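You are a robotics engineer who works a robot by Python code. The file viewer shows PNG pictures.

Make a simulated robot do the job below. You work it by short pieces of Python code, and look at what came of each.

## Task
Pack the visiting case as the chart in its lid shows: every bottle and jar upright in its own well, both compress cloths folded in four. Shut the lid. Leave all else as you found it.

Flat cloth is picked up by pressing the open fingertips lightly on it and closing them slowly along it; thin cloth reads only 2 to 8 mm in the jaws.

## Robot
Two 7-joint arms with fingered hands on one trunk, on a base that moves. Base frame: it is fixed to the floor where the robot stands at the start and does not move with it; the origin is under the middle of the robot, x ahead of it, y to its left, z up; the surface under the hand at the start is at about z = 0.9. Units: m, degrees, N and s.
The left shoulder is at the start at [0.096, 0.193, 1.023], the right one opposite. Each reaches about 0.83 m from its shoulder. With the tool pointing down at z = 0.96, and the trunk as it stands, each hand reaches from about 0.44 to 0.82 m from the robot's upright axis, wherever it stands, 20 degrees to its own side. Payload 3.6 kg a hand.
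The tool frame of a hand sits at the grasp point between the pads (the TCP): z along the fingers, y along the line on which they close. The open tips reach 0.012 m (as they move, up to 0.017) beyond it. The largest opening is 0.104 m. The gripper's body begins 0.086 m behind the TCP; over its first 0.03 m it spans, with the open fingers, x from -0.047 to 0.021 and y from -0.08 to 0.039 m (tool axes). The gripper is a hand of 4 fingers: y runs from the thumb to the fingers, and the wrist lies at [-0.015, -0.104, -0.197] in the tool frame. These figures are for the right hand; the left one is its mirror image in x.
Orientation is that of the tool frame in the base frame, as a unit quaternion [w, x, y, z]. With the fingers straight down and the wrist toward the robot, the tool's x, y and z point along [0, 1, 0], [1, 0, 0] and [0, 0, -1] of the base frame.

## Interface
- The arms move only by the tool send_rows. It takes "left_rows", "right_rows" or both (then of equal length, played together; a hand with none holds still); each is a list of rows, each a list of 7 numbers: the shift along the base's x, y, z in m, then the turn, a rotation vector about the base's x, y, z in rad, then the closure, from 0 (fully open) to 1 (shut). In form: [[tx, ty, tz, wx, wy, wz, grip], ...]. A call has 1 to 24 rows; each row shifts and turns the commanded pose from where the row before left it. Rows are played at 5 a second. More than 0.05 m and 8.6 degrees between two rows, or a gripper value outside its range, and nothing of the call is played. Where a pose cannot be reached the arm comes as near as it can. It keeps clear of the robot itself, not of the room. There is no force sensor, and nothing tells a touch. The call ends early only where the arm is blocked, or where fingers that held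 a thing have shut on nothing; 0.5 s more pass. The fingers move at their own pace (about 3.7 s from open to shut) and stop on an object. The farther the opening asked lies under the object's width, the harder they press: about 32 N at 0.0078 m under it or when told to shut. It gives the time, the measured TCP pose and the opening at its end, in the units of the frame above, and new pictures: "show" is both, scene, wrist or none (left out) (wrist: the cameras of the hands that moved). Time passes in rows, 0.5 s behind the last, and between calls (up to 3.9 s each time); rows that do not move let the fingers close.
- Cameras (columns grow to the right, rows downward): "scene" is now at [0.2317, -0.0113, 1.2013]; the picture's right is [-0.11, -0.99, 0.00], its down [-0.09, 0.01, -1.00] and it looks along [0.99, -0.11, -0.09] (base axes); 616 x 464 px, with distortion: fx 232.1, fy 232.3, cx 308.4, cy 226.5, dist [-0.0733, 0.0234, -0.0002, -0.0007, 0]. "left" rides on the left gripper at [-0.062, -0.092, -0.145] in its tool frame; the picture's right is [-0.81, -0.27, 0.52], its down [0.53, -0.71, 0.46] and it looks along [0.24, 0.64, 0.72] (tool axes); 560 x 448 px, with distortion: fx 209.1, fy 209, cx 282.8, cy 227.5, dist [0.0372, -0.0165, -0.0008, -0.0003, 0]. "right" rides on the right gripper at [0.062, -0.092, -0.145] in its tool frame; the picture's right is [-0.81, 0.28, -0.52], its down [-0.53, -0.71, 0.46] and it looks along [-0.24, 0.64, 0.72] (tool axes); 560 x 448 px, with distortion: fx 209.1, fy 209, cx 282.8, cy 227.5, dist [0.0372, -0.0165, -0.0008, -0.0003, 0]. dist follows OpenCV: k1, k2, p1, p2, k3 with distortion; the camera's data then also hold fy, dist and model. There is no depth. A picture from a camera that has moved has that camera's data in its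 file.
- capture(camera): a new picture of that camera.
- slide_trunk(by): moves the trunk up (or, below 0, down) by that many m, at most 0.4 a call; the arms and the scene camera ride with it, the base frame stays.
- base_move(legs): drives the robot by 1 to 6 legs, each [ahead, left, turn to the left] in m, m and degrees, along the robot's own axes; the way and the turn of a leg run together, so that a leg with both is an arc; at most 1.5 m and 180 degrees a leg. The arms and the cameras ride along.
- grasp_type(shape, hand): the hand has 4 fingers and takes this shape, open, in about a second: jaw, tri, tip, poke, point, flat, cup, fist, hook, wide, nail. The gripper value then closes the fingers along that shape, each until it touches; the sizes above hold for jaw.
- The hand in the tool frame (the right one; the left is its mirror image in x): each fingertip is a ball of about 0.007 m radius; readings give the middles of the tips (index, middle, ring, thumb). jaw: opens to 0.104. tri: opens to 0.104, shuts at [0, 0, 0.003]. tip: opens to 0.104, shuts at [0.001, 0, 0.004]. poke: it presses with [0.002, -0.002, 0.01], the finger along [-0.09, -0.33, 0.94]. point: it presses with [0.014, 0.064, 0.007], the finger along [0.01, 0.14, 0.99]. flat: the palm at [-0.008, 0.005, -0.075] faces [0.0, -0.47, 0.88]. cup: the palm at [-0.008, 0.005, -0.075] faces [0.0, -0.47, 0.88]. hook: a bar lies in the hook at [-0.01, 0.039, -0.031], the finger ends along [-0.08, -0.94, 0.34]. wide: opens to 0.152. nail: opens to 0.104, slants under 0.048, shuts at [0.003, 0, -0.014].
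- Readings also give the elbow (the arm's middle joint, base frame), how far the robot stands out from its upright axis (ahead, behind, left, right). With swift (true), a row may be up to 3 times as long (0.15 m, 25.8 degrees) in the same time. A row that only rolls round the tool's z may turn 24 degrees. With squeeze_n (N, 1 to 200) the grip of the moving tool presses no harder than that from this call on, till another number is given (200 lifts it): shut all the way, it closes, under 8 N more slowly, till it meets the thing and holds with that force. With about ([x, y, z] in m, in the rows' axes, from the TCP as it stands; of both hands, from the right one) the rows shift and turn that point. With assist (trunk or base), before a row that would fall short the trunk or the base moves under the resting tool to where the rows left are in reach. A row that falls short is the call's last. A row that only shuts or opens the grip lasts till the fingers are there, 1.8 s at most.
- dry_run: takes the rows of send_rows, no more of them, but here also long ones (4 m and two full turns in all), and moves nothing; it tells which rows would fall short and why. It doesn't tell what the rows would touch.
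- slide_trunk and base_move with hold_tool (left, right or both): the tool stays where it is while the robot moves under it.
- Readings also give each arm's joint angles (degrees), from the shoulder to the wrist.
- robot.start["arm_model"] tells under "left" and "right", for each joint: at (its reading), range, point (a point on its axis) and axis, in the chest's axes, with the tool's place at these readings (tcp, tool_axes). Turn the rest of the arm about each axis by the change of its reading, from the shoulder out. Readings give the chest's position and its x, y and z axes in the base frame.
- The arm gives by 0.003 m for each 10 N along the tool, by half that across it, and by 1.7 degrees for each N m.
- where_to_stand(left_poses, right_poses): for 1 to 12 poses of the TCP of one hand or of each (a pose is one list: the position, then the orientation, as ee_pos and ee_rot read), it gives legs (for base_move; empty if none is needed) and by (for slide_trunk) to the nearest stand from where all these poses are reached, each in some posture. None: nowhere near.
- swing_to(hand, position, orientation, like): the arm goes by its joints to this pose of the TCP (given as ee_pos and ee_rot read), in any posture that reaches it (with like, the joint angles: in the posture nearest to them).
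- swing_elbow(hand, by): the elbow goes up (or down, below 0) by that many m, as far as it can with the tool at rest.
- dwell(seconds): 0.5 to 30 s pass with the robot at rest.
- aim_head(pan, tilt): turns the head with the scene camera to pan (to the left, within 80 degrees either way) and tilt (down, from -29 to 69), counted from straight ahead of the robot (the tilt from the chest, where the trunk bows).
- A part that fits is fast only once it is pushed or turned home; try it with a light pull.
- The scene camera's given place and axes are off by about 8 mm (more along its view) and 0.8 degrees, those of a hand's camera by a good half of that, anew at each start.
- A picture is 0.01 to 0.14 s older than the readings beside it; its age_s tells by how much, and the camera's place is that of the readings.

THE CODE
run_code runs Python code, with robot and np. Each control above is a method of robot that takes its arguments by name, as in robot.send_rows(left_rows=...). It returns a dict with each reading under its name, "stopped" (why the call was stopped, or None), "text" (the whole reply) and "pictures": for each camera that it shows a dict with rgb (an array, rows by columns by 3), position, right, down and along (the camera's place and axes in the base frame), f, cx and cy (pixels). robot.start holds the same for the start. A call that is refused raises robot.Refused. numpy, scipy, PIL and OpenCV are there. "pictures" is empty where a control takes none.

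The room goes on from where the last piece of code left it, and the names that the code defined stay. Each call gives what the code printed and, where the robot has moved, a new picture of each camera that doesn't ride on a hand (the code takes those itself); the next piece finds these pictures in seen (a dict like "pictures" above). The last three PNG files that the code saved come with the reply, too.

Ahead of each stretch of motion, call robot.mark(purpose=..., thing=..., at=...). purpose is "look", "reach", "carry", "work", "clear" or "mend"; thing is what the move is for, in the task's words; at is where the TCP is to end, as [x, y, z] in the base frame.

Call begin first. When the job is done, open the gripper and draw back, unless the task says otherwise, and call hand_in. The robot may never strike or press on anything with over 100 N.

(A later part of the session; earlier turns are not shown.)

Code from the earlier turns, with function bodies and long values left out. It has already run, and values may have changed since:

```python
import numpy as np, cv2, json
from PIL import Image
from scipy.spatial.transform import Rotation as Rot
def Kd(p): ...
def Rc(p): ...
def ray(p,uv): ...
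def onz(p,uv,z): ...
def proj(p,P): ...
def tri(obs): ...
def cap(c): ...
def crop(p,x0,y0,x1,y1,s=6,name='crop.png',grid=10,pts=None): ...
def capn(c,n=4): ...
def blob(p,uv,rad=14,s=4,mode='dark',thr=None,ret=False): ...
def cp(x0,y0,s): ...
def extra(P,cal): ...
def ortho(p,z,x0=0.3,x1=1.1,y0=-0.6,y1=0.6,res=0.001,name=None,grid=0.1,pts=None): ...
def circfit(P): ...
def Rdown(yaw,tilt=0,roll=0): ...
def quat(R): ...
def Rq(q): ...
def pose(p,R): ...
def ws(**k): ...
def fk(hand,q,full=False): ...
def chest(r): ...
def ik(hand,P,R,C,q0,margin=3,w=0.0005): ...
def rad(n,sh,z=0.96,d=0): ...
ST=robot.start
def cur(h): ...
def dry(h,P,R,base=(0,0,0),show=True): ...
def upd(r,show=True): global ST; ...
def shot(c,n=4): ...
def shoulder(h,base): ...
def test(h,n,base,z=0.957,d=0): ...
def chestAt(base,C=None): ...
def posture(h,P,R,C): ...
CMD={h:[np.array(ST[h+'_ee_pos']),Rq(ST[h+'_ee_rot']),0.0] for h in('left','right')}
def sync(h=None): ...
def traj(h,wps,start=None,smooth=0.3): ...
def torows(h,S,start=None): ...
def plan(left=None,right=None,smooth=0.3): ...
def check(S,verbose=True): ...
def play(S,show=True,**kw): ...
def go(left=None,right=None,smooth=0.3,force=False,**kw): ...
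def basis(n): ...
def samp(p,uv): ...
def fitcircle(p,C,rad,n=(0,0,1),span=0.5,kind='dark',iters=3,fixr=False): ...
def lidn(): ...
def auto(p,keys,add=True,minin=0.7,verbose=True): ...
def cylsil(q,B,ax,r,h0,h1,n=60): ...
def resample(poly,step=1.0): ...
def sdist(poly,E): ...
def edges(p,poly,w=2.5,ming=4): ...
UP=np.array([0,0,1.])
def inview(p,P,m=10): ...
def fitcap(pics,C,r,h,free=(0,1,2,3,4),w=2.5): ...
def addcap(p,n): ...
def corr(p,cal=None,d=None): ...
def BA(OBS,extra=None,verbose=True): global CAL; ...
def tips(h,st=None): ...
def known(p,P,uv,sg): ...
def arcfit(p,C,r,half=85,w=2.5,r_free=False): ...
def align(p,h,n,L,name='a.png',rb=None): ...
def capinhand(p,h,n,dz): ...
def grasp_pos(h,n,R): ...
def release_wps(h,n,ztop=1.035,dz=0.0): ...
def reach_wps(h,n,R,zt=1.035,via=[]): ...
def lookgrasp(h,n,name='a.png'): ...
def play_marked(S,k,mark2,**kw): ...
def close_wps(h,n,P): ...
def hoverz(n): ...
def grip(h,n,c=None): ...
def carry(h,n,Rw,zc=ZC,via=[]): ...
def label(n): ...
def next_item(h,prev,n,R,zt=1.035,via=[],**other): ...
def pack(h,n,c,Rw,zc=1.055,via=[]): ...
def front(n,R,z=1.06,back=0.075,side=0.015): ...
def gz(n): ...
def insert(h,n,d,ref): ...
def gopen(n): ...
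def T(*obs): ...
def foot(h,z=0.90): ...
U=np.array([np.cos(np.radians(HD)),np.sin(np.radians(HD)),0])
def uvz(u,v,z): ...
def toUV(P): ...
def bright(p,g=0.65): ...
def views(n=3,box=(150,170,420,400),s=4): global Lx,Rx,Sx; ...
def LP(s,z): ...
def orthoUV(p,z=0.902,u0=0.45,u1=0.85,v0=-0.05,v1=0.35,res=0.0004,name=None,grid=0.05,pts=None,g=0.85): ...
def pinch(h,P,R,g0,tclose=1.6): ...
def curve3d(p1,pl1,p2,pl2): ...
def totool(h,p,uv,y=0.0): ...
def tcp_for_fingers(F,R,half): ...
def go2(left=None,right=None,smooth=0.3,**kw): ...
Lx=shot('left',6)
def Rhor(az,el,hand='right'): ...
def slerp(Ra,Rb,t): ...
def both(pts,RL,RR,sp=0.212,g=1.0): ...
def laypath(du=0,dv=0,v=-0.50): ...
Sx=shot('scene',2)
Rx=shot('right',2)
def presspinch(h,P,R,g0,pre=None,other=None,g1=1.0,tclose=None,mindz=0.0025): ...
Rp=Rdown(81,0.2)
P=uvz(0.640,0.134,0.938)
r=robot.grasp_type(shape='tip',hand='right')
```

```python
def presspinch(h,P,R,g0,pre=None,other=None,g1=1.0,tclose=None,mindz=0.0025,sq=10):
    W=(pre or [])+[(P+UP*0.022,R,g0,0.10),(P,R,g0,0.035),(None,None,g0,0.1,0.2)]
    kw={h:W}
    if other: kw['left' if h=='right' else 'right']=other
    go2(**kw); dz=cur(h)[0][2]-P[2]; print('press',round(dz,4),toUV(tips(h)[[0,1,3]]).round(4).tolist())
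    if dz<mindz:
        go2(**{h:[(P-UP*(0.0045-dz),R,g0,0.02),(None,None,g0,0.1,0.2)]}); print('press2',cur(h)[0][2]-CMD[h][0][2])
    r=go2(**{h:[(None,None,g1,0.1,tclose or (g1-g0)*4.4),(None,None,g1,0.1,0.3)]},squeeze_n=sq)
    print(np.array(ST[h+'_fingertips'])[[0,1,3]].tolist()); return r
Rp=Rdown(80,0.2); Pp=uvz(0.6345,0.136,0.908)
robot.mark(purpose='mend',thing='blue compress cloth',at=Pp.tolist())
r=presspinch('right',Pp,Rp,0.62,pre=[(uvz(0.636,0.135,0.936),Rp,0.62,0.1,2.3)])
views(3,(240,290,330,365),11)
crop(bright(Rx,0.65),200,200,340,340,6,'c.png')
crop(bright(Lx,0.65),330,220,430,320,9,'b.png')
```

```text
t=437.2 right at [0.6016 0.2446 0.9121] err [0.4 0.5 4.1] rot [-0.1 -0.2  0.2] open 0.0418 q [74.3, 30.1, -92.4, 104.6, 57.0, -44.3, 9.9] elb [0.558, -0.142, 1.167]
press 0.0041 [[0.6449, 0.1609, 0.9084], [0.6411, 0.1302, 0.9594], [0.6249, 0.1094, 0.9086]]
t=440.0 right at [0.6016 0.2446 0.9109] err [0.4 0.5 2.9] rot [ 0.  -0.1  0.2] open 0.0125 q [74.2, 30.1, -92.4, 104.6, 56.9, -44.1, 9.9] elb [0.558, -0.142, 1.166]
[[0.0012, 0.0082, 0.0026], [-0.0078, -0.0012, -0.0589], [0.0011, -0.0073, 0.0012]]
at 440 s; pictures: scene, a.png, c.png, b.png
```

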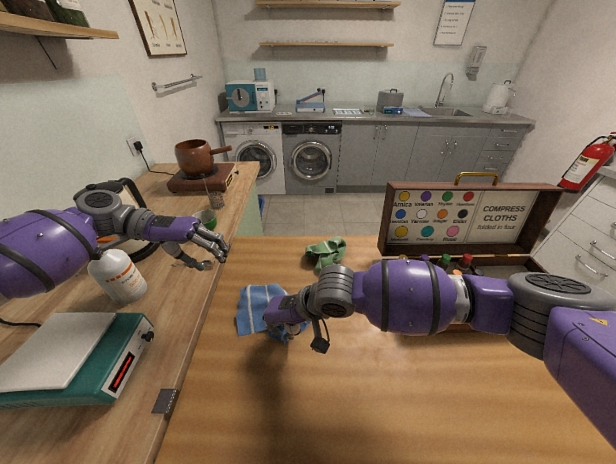

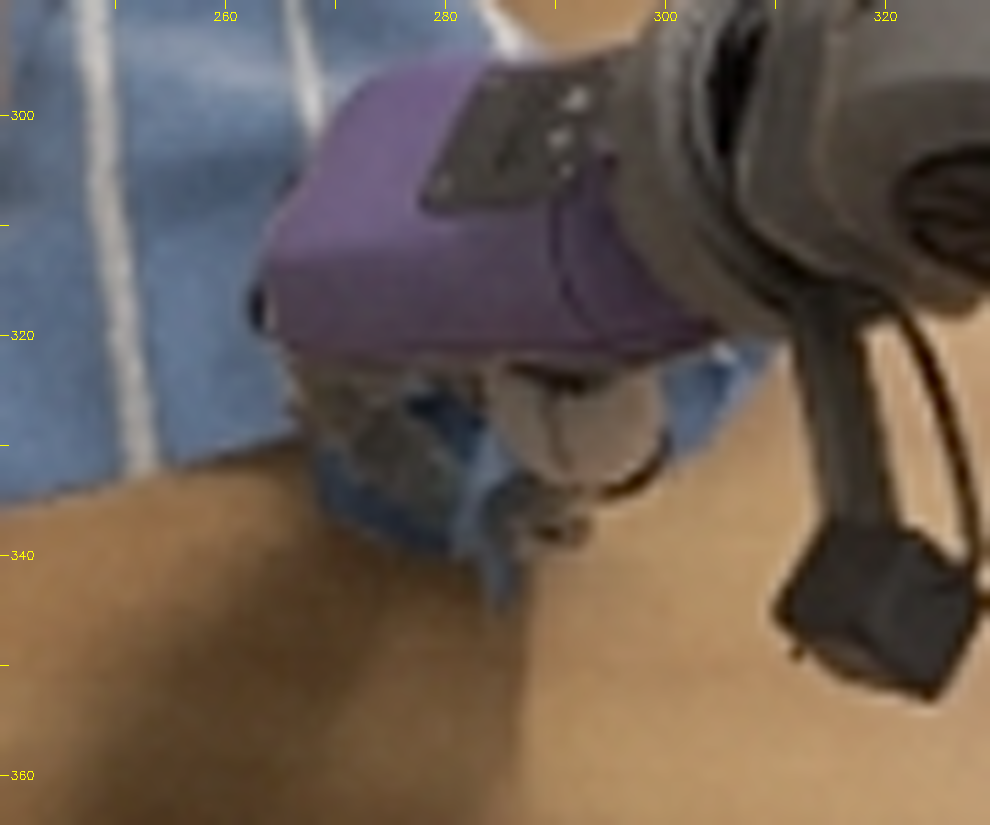

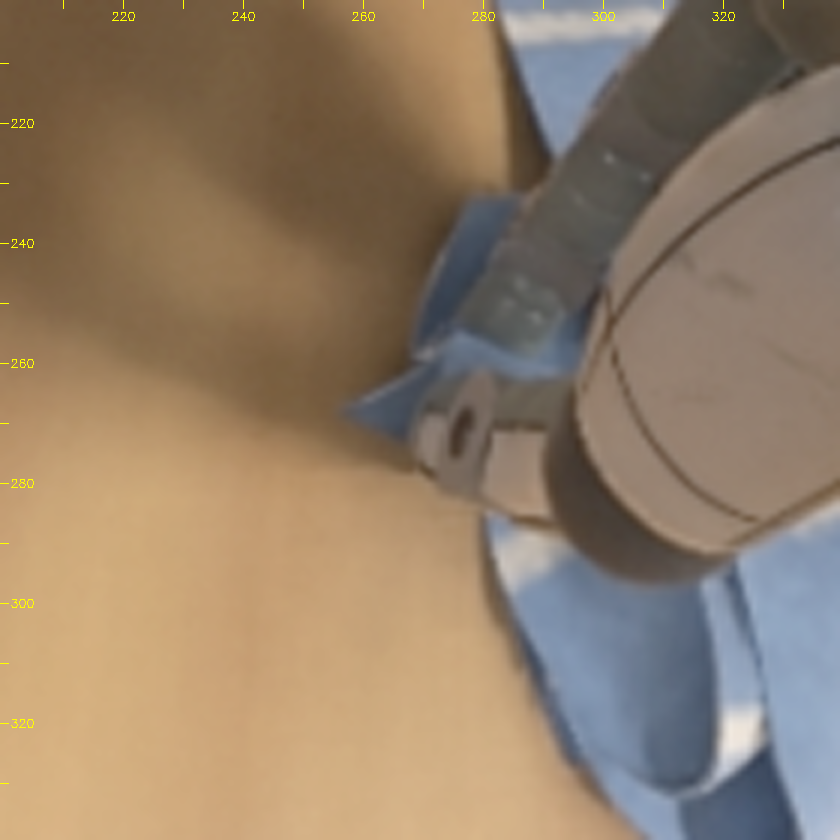

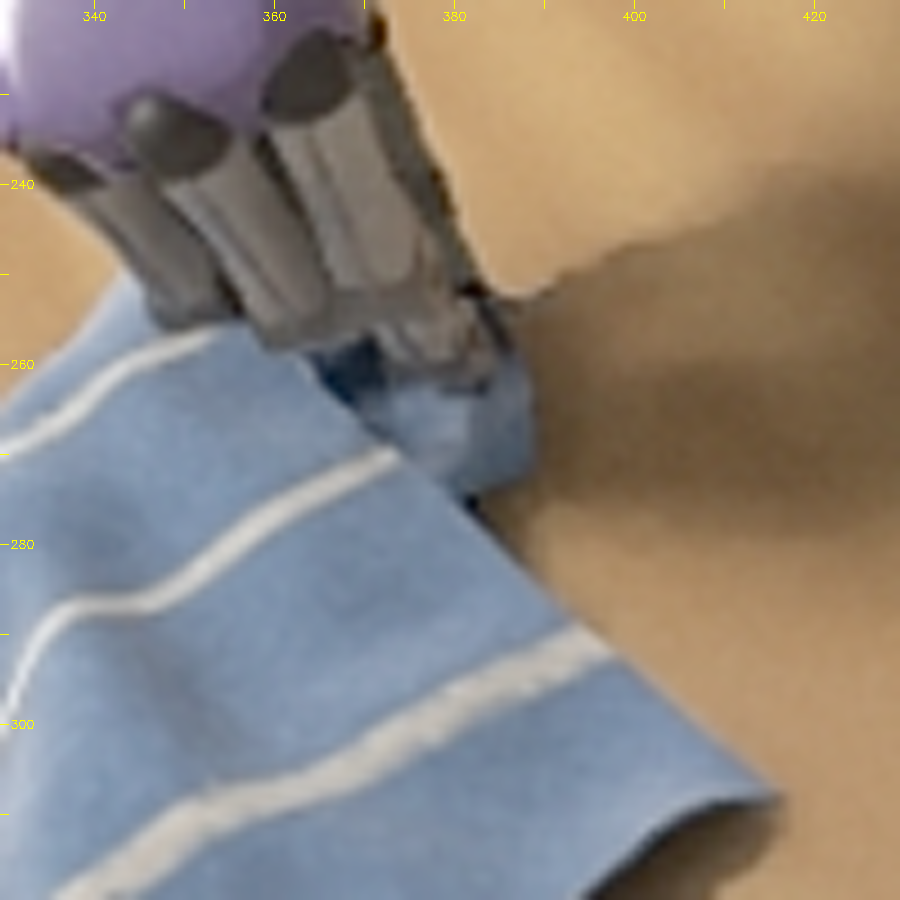

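```python
P=uvz(0.67,0.03,1.32)
robot.mark(purpose='work',thing='blue compress cloth',at=P.tolist())
r=go2(right=[(uvz(0.632,0.13,0.94),Rp,1.0,0.05),(uvz(0.64,0.08,1.10),Rdown(88,8),1.0,0.12),(P,Rdown(95,18),1.0,0.14),(None,None,1.0,0.1,0.8)])
print(np.array(ST['right_fingertips'])[[0,3]])
views(3,(230,130,430,350),4)
crop(bright(Lx,0.7),170,80,400,330,4,'b.png')
crop(bright(Rx,0.7),170,190,400,420,4,'c.png')
```

```text
t=444.9 right at [0.6549 0.1455 1.32  ] err [ 0.3 -0.4  0. ] rot [-0.4 -0.1 -0.1] open 0.0123 q [105.8, 46.7, -62.6, 98.0, 124.3, -71.3, -27.8] elb [0.55, -0.223, 1.329]
[[ 0.0012  0.0082  0.0026]
 [ 0.0011 -0.0073  0.0012]]
at 446 s; pictures: scene, a.png, b.png, c.png
```

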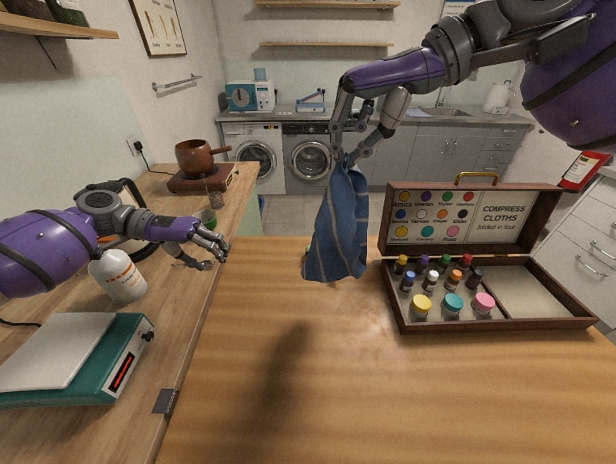

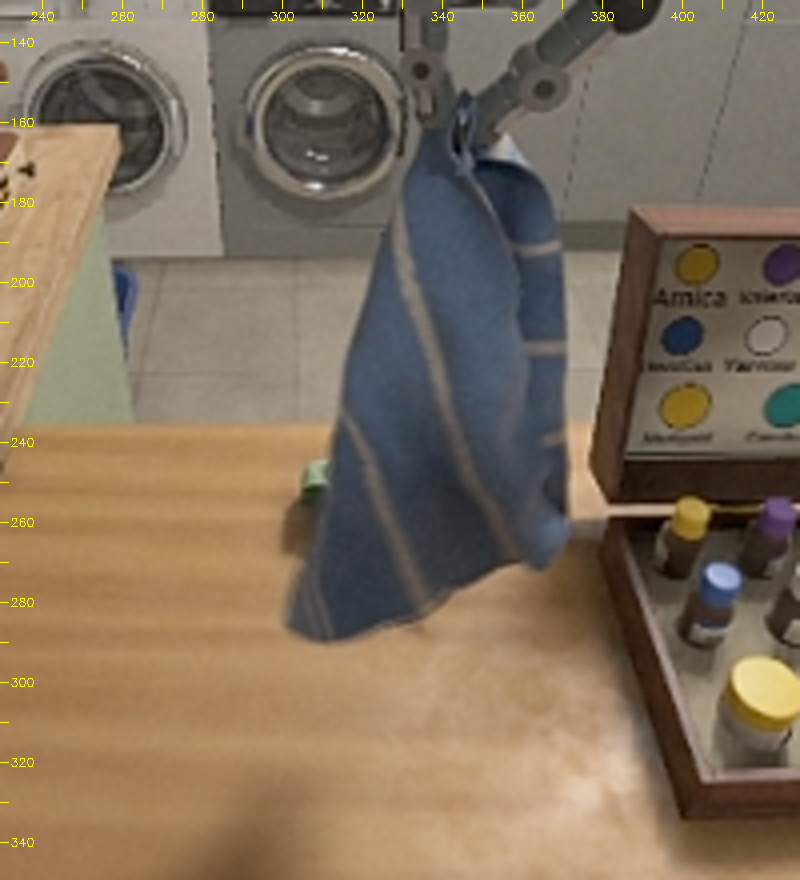

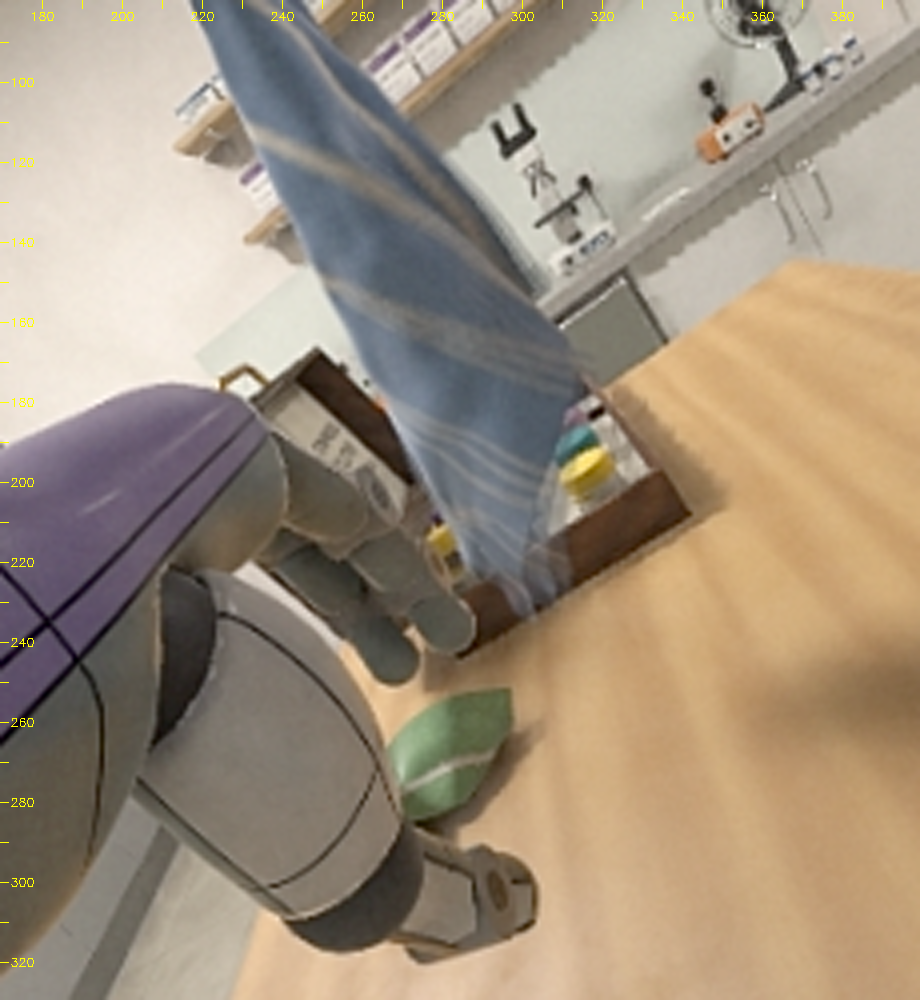

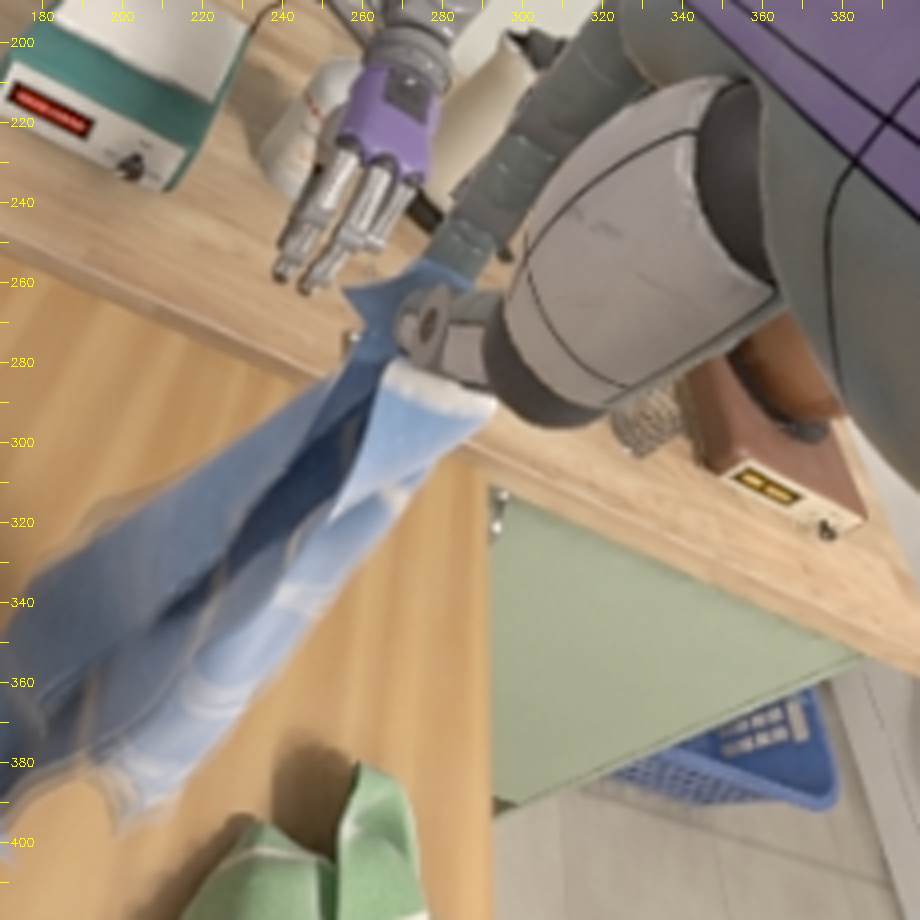

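```python
views(1,(280,150,400,310),6)
crop(bright(Rx,0.6),90,240,310,448,4,'c.png')
crop(bright(Lx,0.6),190,20,340,250,4,'b.png')
```

```text
at 450 s; pictures: a.png, c.png, b.png
```

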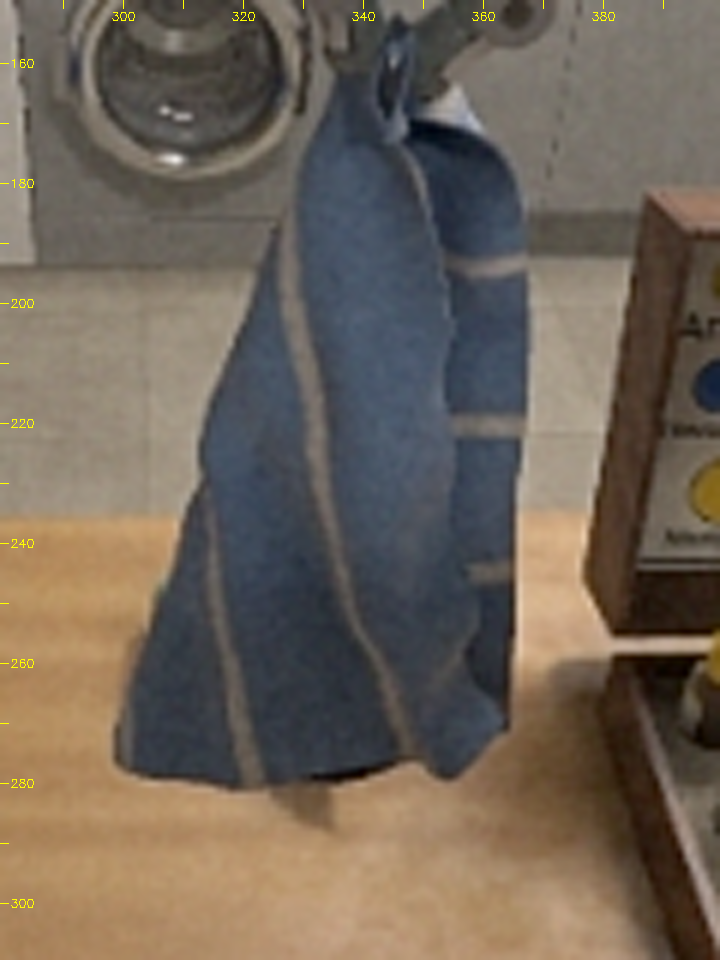

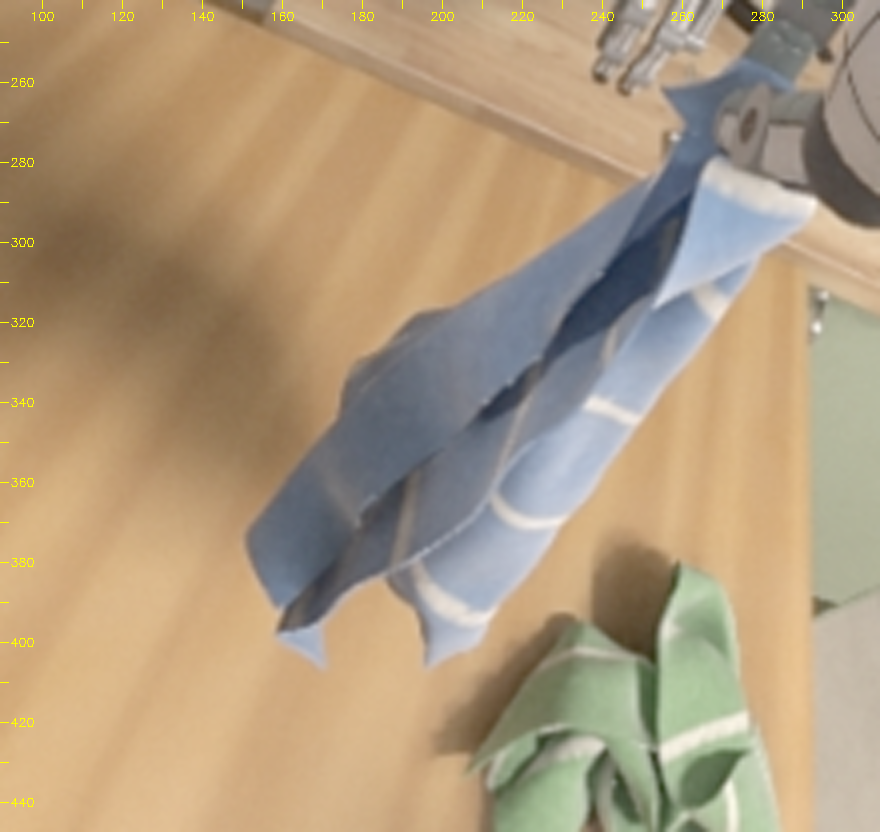

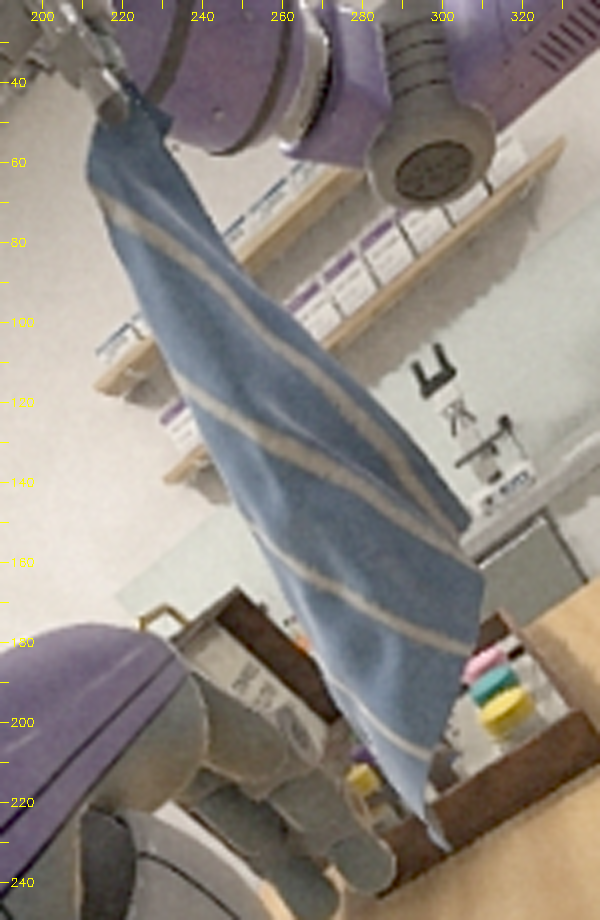

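```python
tcw=cur('right')[0]; tc=toUV(tcw)
Q={}
for nm,obs in [('A1',[(Sx,(355,279.5)),(Rx,(151,374))]),('A2',[(Sx,(363.5,269)),(Rx,(160,392))]),('edge',[(Sx,(358,258)),(Rx,(180,368))]),('s1 hem',[(Sx,(348,276)),(Lx,(306,150))]),('s2 hem',[(Sx,(321.5,280.5)),(Lx,(309,162))]),('C',[(Rx,(170.5,406.5)),(Lx,(301,232))]),('B',[(Sx,(364,271)),(Rx,(196,406))])]:
    Q[nm]=T(*obs); print(nm,(toUV(Q[nm])-tc).round(3))
Pn=uvz(0.70,-0.04,1.32); Rz_=Rot.from_euler('z',-115,degrees=True).as_matrix()
for k,v in Q.items(): print(k,toUV(Pn+Rz_@(v-tcw)).round(3))
WR=[(Pn,Rdown(-20,18),1.0,0.1,3.0)]
print(check(plan(None,WR)))
```

```text
[0.6262 0.1066 1.1079] [[-0.0, -0.0], [-0.1, 0.1]]
A1 [-0.035 -0.033 -0.212]
[0.6444 0.093  1.1179] [[-0.1, -0.1], [-0.2, 0.2]]
A2 [-0.02  -0.05  -0.202]
[0.6456 0.1082 1.1446] [[-1.1, -1.0], [-2.5, 1.8]]
edge [-0.016 -0.035 -0.175]
[0.6294 0.1192 1.1106] [[-0.0, 0.2], [-0.2, -0.0]]
s1 hem [-0.03  -0.021 -0.209]
[0.6277 0.1656 1.0939] [[0.1, -0.8], [0.9, 0.1]]
s2 hem [-0.023  0.025 -0.226]
[0.7124 0.1337 0.9643] [[14.4, 0.1], [9.1, -3.6]]
C [ 0.055 -0.022 -0.356]
[0.6898 0.0952 1.0767] [[-5.1, -5.4], [-12.1, 9.2]]
B [ 0.026 -0.056 -0.243]
A1 [0.685 0.006 1.108]
A2 [ 6.630e-01 -1.000e-03  1.118e+00]
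edge [ 0.675 -0.011  1.145]
s1 hem [ 0.693 -0.004  1.111]
s2 hem [ 0.732 -0.029  1.094]
C [ 0.657 -0.08   0.964]
B [ 0.639 -0.04   1.077]
True
at 451 s; pictures: scene
```

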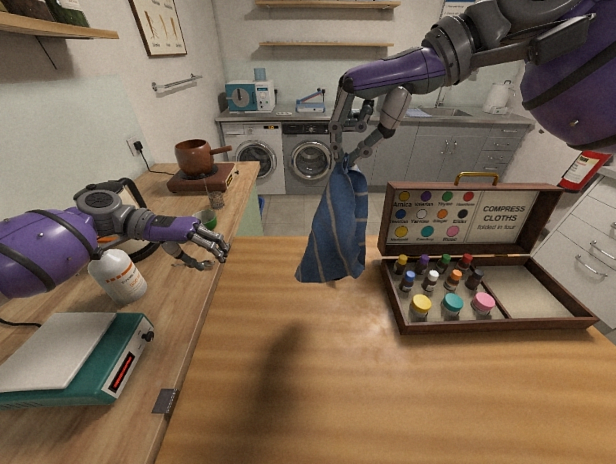

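```python
RLg=Rhor(-55,8,'left'); Pl=uvz(0.625,0.085,1.105)
robot.mark(purpose='reach',thing='blue compress cloth',at=Pl.tolist())
r=robot.grasp_type(shape='tip',hand='left'); upd(r,False); sync(); CMD['left'][2]=0.0; CMD['right'][2]=1.0
WL=[(uvz(0.65,0.20,1.09),slerp(CMD['left'][1],RLg,0.55),0.3,0.1,1.9),(Pl,RLg,0.5,0.1,1.9),(None,None,0.5,0.1,0.6)]
WR=[(Pn,Rdown(-20,18),1.0,0.1,3.8)]
r=go2(left=WL,right=WR)
print(np.array(ST['right_fingertips'])[[0,3]])
views(1,(280,150,430,330),5)
crop(bright(Lx,0.6),150,130,400,380,4,'b.png')
crop(bright(Rx,0.6),90,220,330,448,4,'c.png')
```

```text
STOPPED stopped in row 15 (left hand): the arm was blocked; the commanded pose is now the measured one
t=456.4 left at [0.6019 0.2832 1.1114] err [0. 0. 0.] rot [0. 0. 0.] open 0.0565 q [1.4, 42.0, -12.3, 121.7, 144.1, -17.7, -44.7] elb [0.172, 0.522, 1.06]
t=456.4 right at [0.6804 0.1054 1.3216] err [0. 0. 0.] rot [0. 0. 0.] open 0.0122 q [123.4, 51.8, -76.1, 127.1, 70.5, -81.5, 64.9] elb [0.519, -0.246, 1.385]
[[ 0.0012  0.0082  0.0026]
 [ 0.0006 -0.0076  0.0011]]
at 457 s; pictures: scene, a.png, b.png, c.png
```

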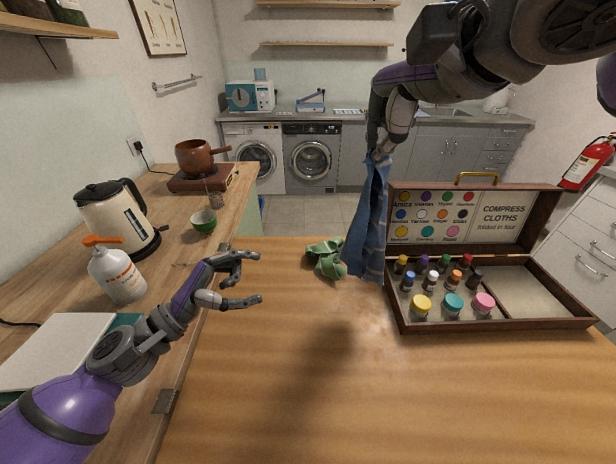

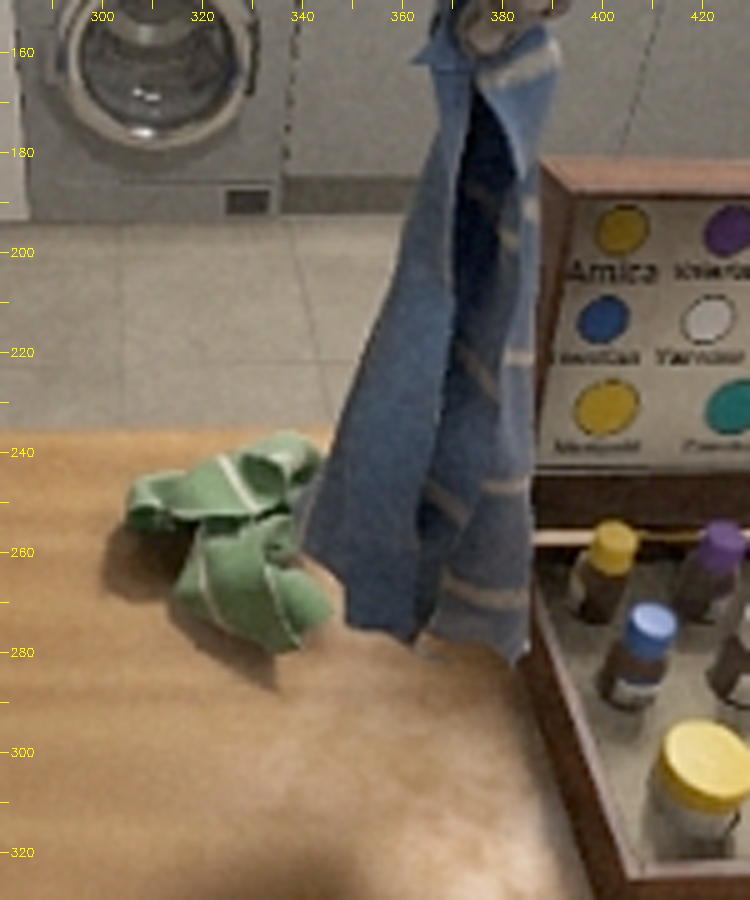

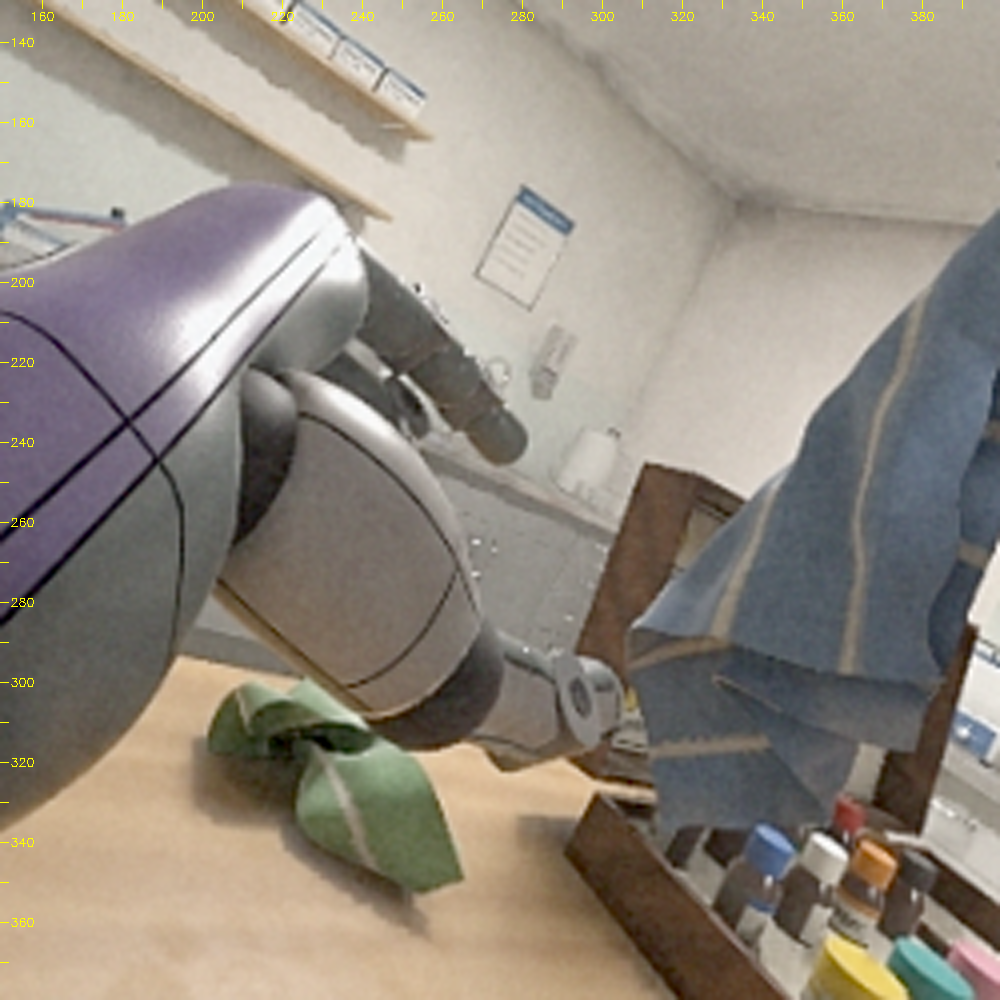

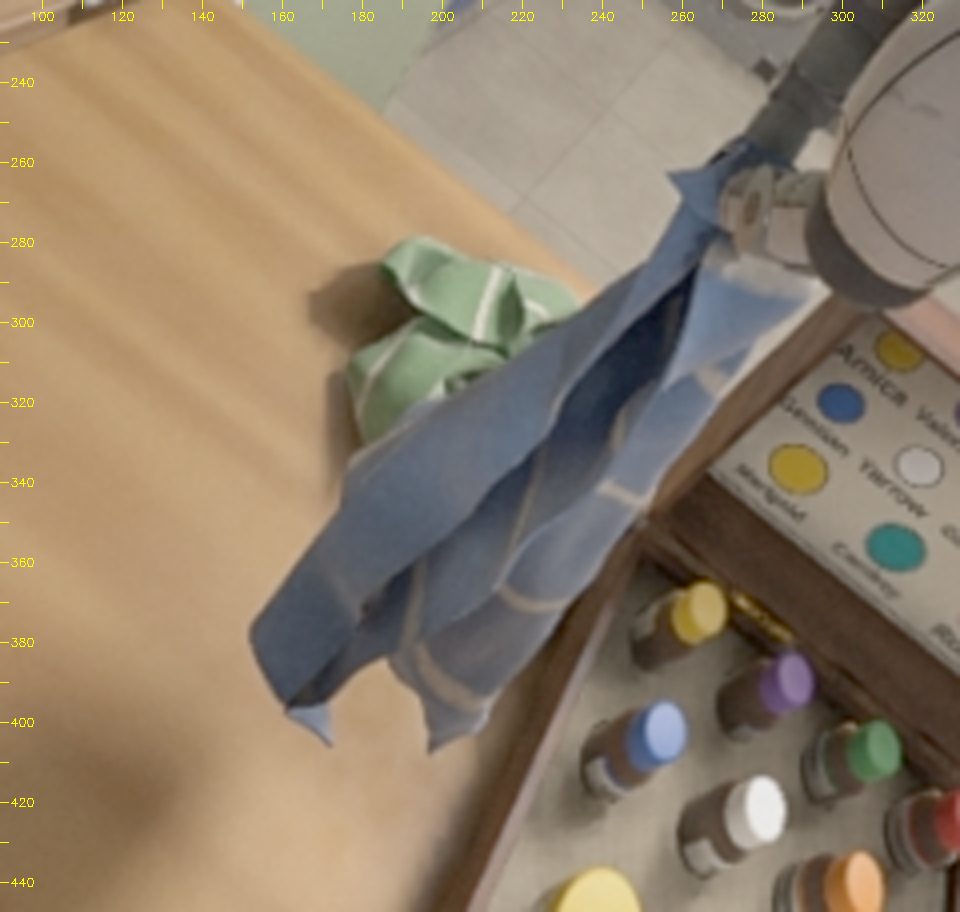

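```python
print(r['text'][:900])
robot.mark(purpose='look',thing='side counter',at=cur('left')[0].tolist())
r=robot.aim_head(pan=65,tilt=55); upd(r,False)
Hx=shot('scene',3)
crop(bright(Hx,0.8),0,0,616,464,2,'a.png',grid=20)
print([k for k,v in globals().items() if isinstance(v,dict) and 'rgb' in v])
```

```text
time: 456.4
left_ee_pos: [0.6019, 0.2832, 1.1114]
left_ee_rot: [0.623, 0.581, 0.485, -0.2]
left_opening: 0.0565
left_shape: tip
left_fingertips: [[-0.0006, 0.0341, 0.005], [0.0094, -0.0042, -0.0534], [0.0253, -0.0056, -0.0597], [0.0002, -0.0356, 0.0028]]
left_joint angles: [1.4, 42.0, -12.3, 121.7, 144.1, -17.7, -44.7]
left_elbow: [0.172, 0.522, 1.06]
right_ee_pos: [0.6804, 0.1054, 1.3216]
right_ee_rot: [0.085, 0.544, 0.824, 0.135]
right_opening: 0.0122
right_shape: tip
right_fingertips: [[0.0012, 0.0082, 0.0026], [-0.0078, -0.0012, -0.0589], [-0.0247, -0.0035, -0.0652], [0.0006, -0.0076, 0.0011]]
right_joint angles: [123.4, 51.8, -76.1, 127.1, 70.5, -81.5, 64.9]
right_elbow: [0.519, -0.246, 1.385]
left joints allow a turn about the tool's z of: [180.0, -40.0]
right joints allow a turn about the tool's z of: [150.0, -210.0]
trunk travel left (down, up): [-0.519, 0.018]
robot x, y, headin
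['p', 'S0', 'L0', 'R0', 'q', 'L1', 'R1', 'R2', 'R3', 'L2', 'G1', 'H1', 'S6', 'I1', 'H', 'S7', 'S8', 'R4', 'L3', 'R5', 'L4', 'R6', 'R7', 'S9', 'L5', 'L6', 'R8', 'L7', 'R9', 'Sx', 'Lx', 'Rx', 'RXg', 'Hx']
at 459 s; pictures: scene, a.png
```

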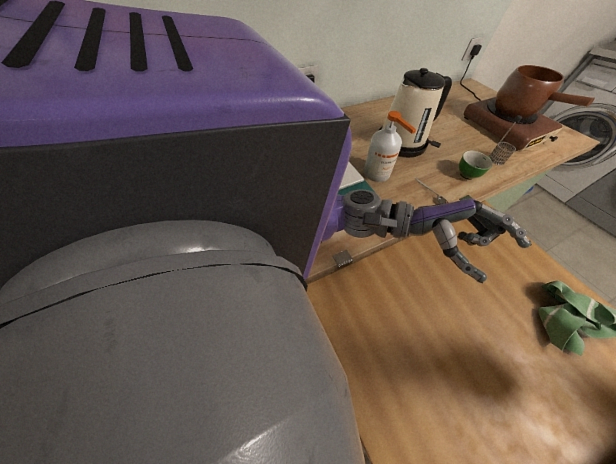

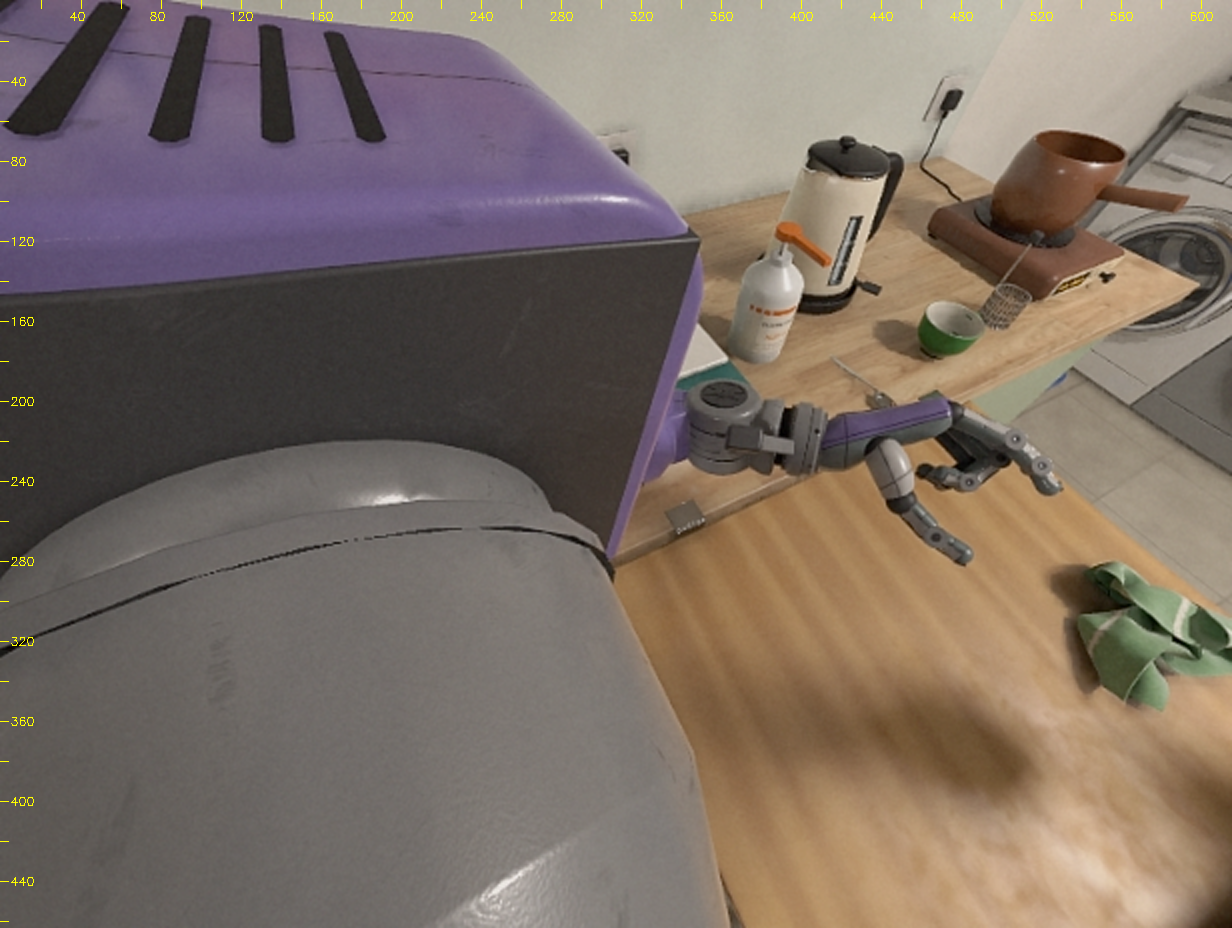

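```python
ims=[]
for k in ['S0','L0','L1','H1','S6','I1','S7','S8','R7','R8','R9','L7']:
    p=globals()[k]; im=cv2.resize(bright(p,0.8)['rgb'],(400,310)).copy(); cv2.putText(im,k,(5,20),0,0.7,(255,255,0),2); ims.append(im)
    print(k,np.round(p['position'],3),np.round(p['along'],2))
Image.fromarray(np.vstack([np.hstack(ims[i:i+4]) for i in(0,4,8)])).save('a.png')
pb=dict(Sx); pb['position']=np.array(Sx['position'])-U*0.075
for z in(0.98,1.0,1.02): print(z,onz(corr(pb),(50,450),z).round(3))
print('stirbar',onz(corr(pb),(134,416),0.915).round(3))
C_=chest(ST); p_,T_,pts_,axs_=fk('left',np.array(ST['left_joint angles']),True); print((C_[0]+pts_@C_[1].T).round(3))
```

```text
S0 [ 0.232 -0.011  1.201] [ 0.99 -0.11 -0.09]
L0 [0.43  0.037 1.342] [ 0.65  0.24 -0.72]
L1 [0.522 0.132 1.342] [ 0.59  0.35 -0.72]
H1 [ 0.735 -0.051  1.156] [ 0.68 -0.13 -0.72]
S6 [0.294 0.063 1.3  ] [ 0.82  0.22 -0.53]
I1 [ 0.734 -0.052  1.123] [ 0.68 -0.13 -0.72]
S7 [0.264 0.049 1.252] [ 0.43  0.08 -0.9 ]
S8 [0.426 0.164 1.289] [ 0.77  0.14 -0.62]
R7 [0.824 0.271 1.095] [ 0.69  0.01 -0.72]
R8 [0.696 0.327 1.09 ] [ 0.68  0.06 -0.73]
R9 [0.707 0.332 1.052] [ 0.72 -0.04 -0.69]
L7 [0.739 0.401 1.057] [ 0.65  0.24 -0.72]
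0.98 [0.273 0.509 0.98 ]
1.0 [0.273 0.492 1.   ]
1.02 [0.273 0.475 1.02 ]
stirbar [0.328 0.461 0.915]
[[0.231 0.256 1.297]
 [0.22  0.323 1.297]
 [0.197 0.383 1.229]
 [0.172 0.522 1.06 ]
 [0.267 0.508 1.048]
 [0.451 0.443 1.072]
 [0.494 0.411 1.084]]
at 459 s; pictures: a.png
```

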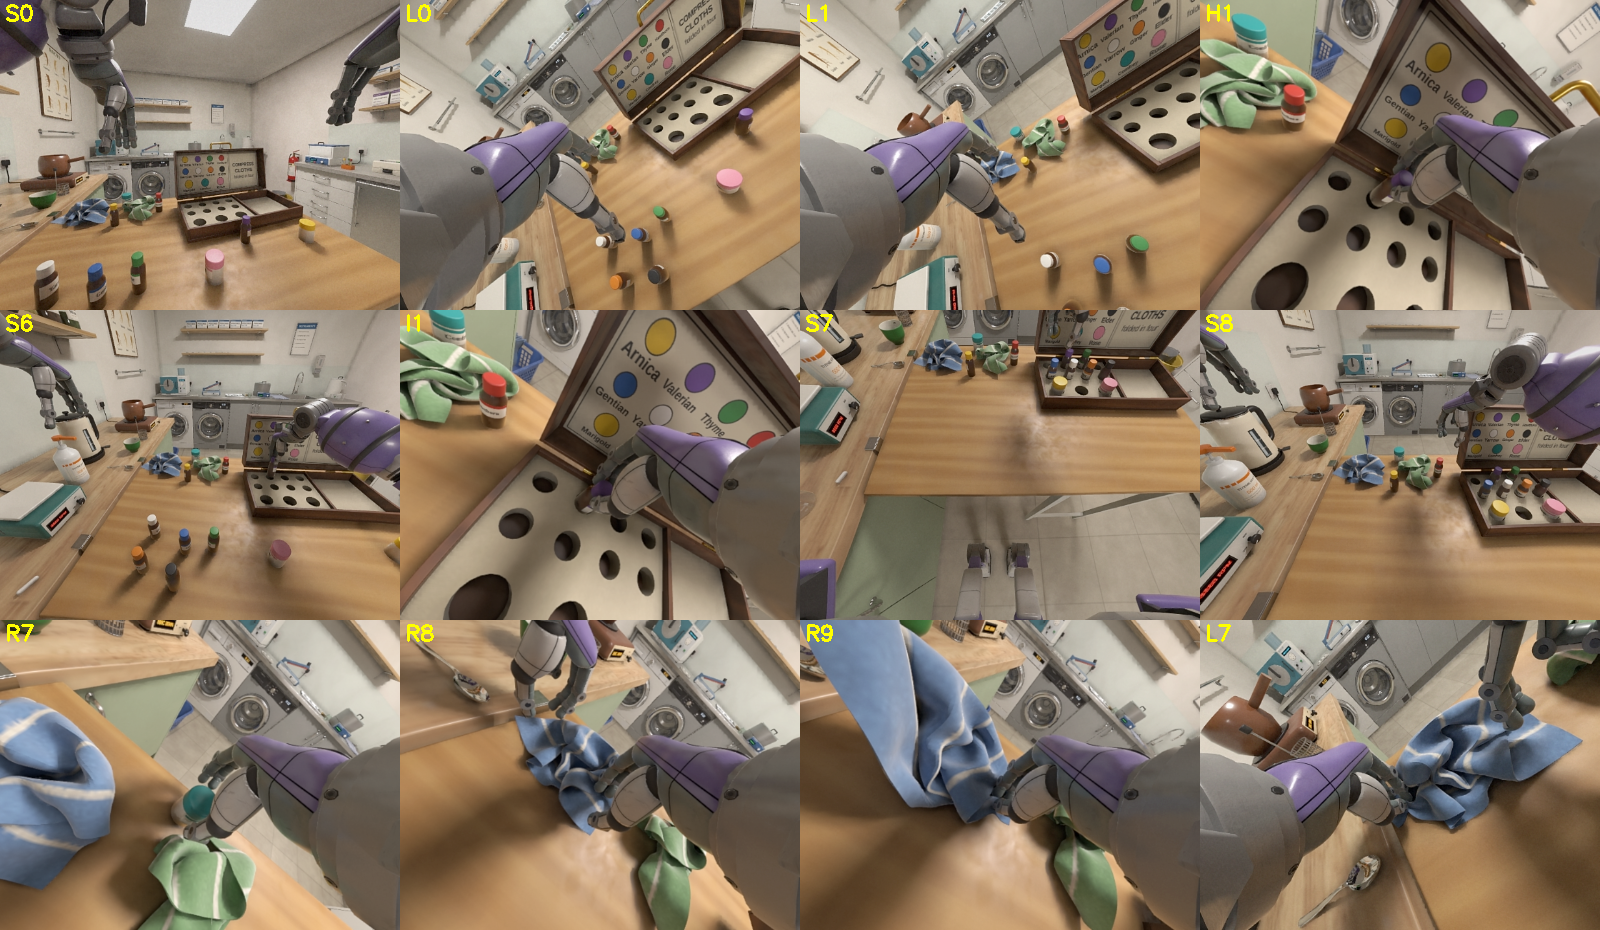

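```python
P=uvz(0.67,0.0,1.33)
robot.mark(purpose='look',thing='beaker on the side counter',at=P.tolist())
r=robot.aim_head(pan=0,tilt=38); upd(r,False)
r=go2(right=[(P,Rdown(112,22),1.0,0.1,3.0)])
Rb=shot('right',4)
c=proj(corr(Rb),np.array([[0.26,0.49,0.97]]))[0].astype(int); print(c)
crop(bright(Rb,0.8),0,0,560,448,2,'a.png',grid=20)
crop(bright(Rb,0.7),max(0,c[0]-70),max(0,c[1]-70),c[0]+70,c[1]+70,7,'b.png')
```

```text
t=464.8 right at [0.6601 0.1166 1.3292] err [ 0.3  0.3 -0.8] rot [ 0.2  0.1 -0. ] open 0.0122 q [103.6, 43.4, -59.3, 84.2, 137.2, -85.6, -48.2] elb [0.56, -0.207, 1.32]
[171 200]
at 465 s; pictures: scene, a.png, b.png
```

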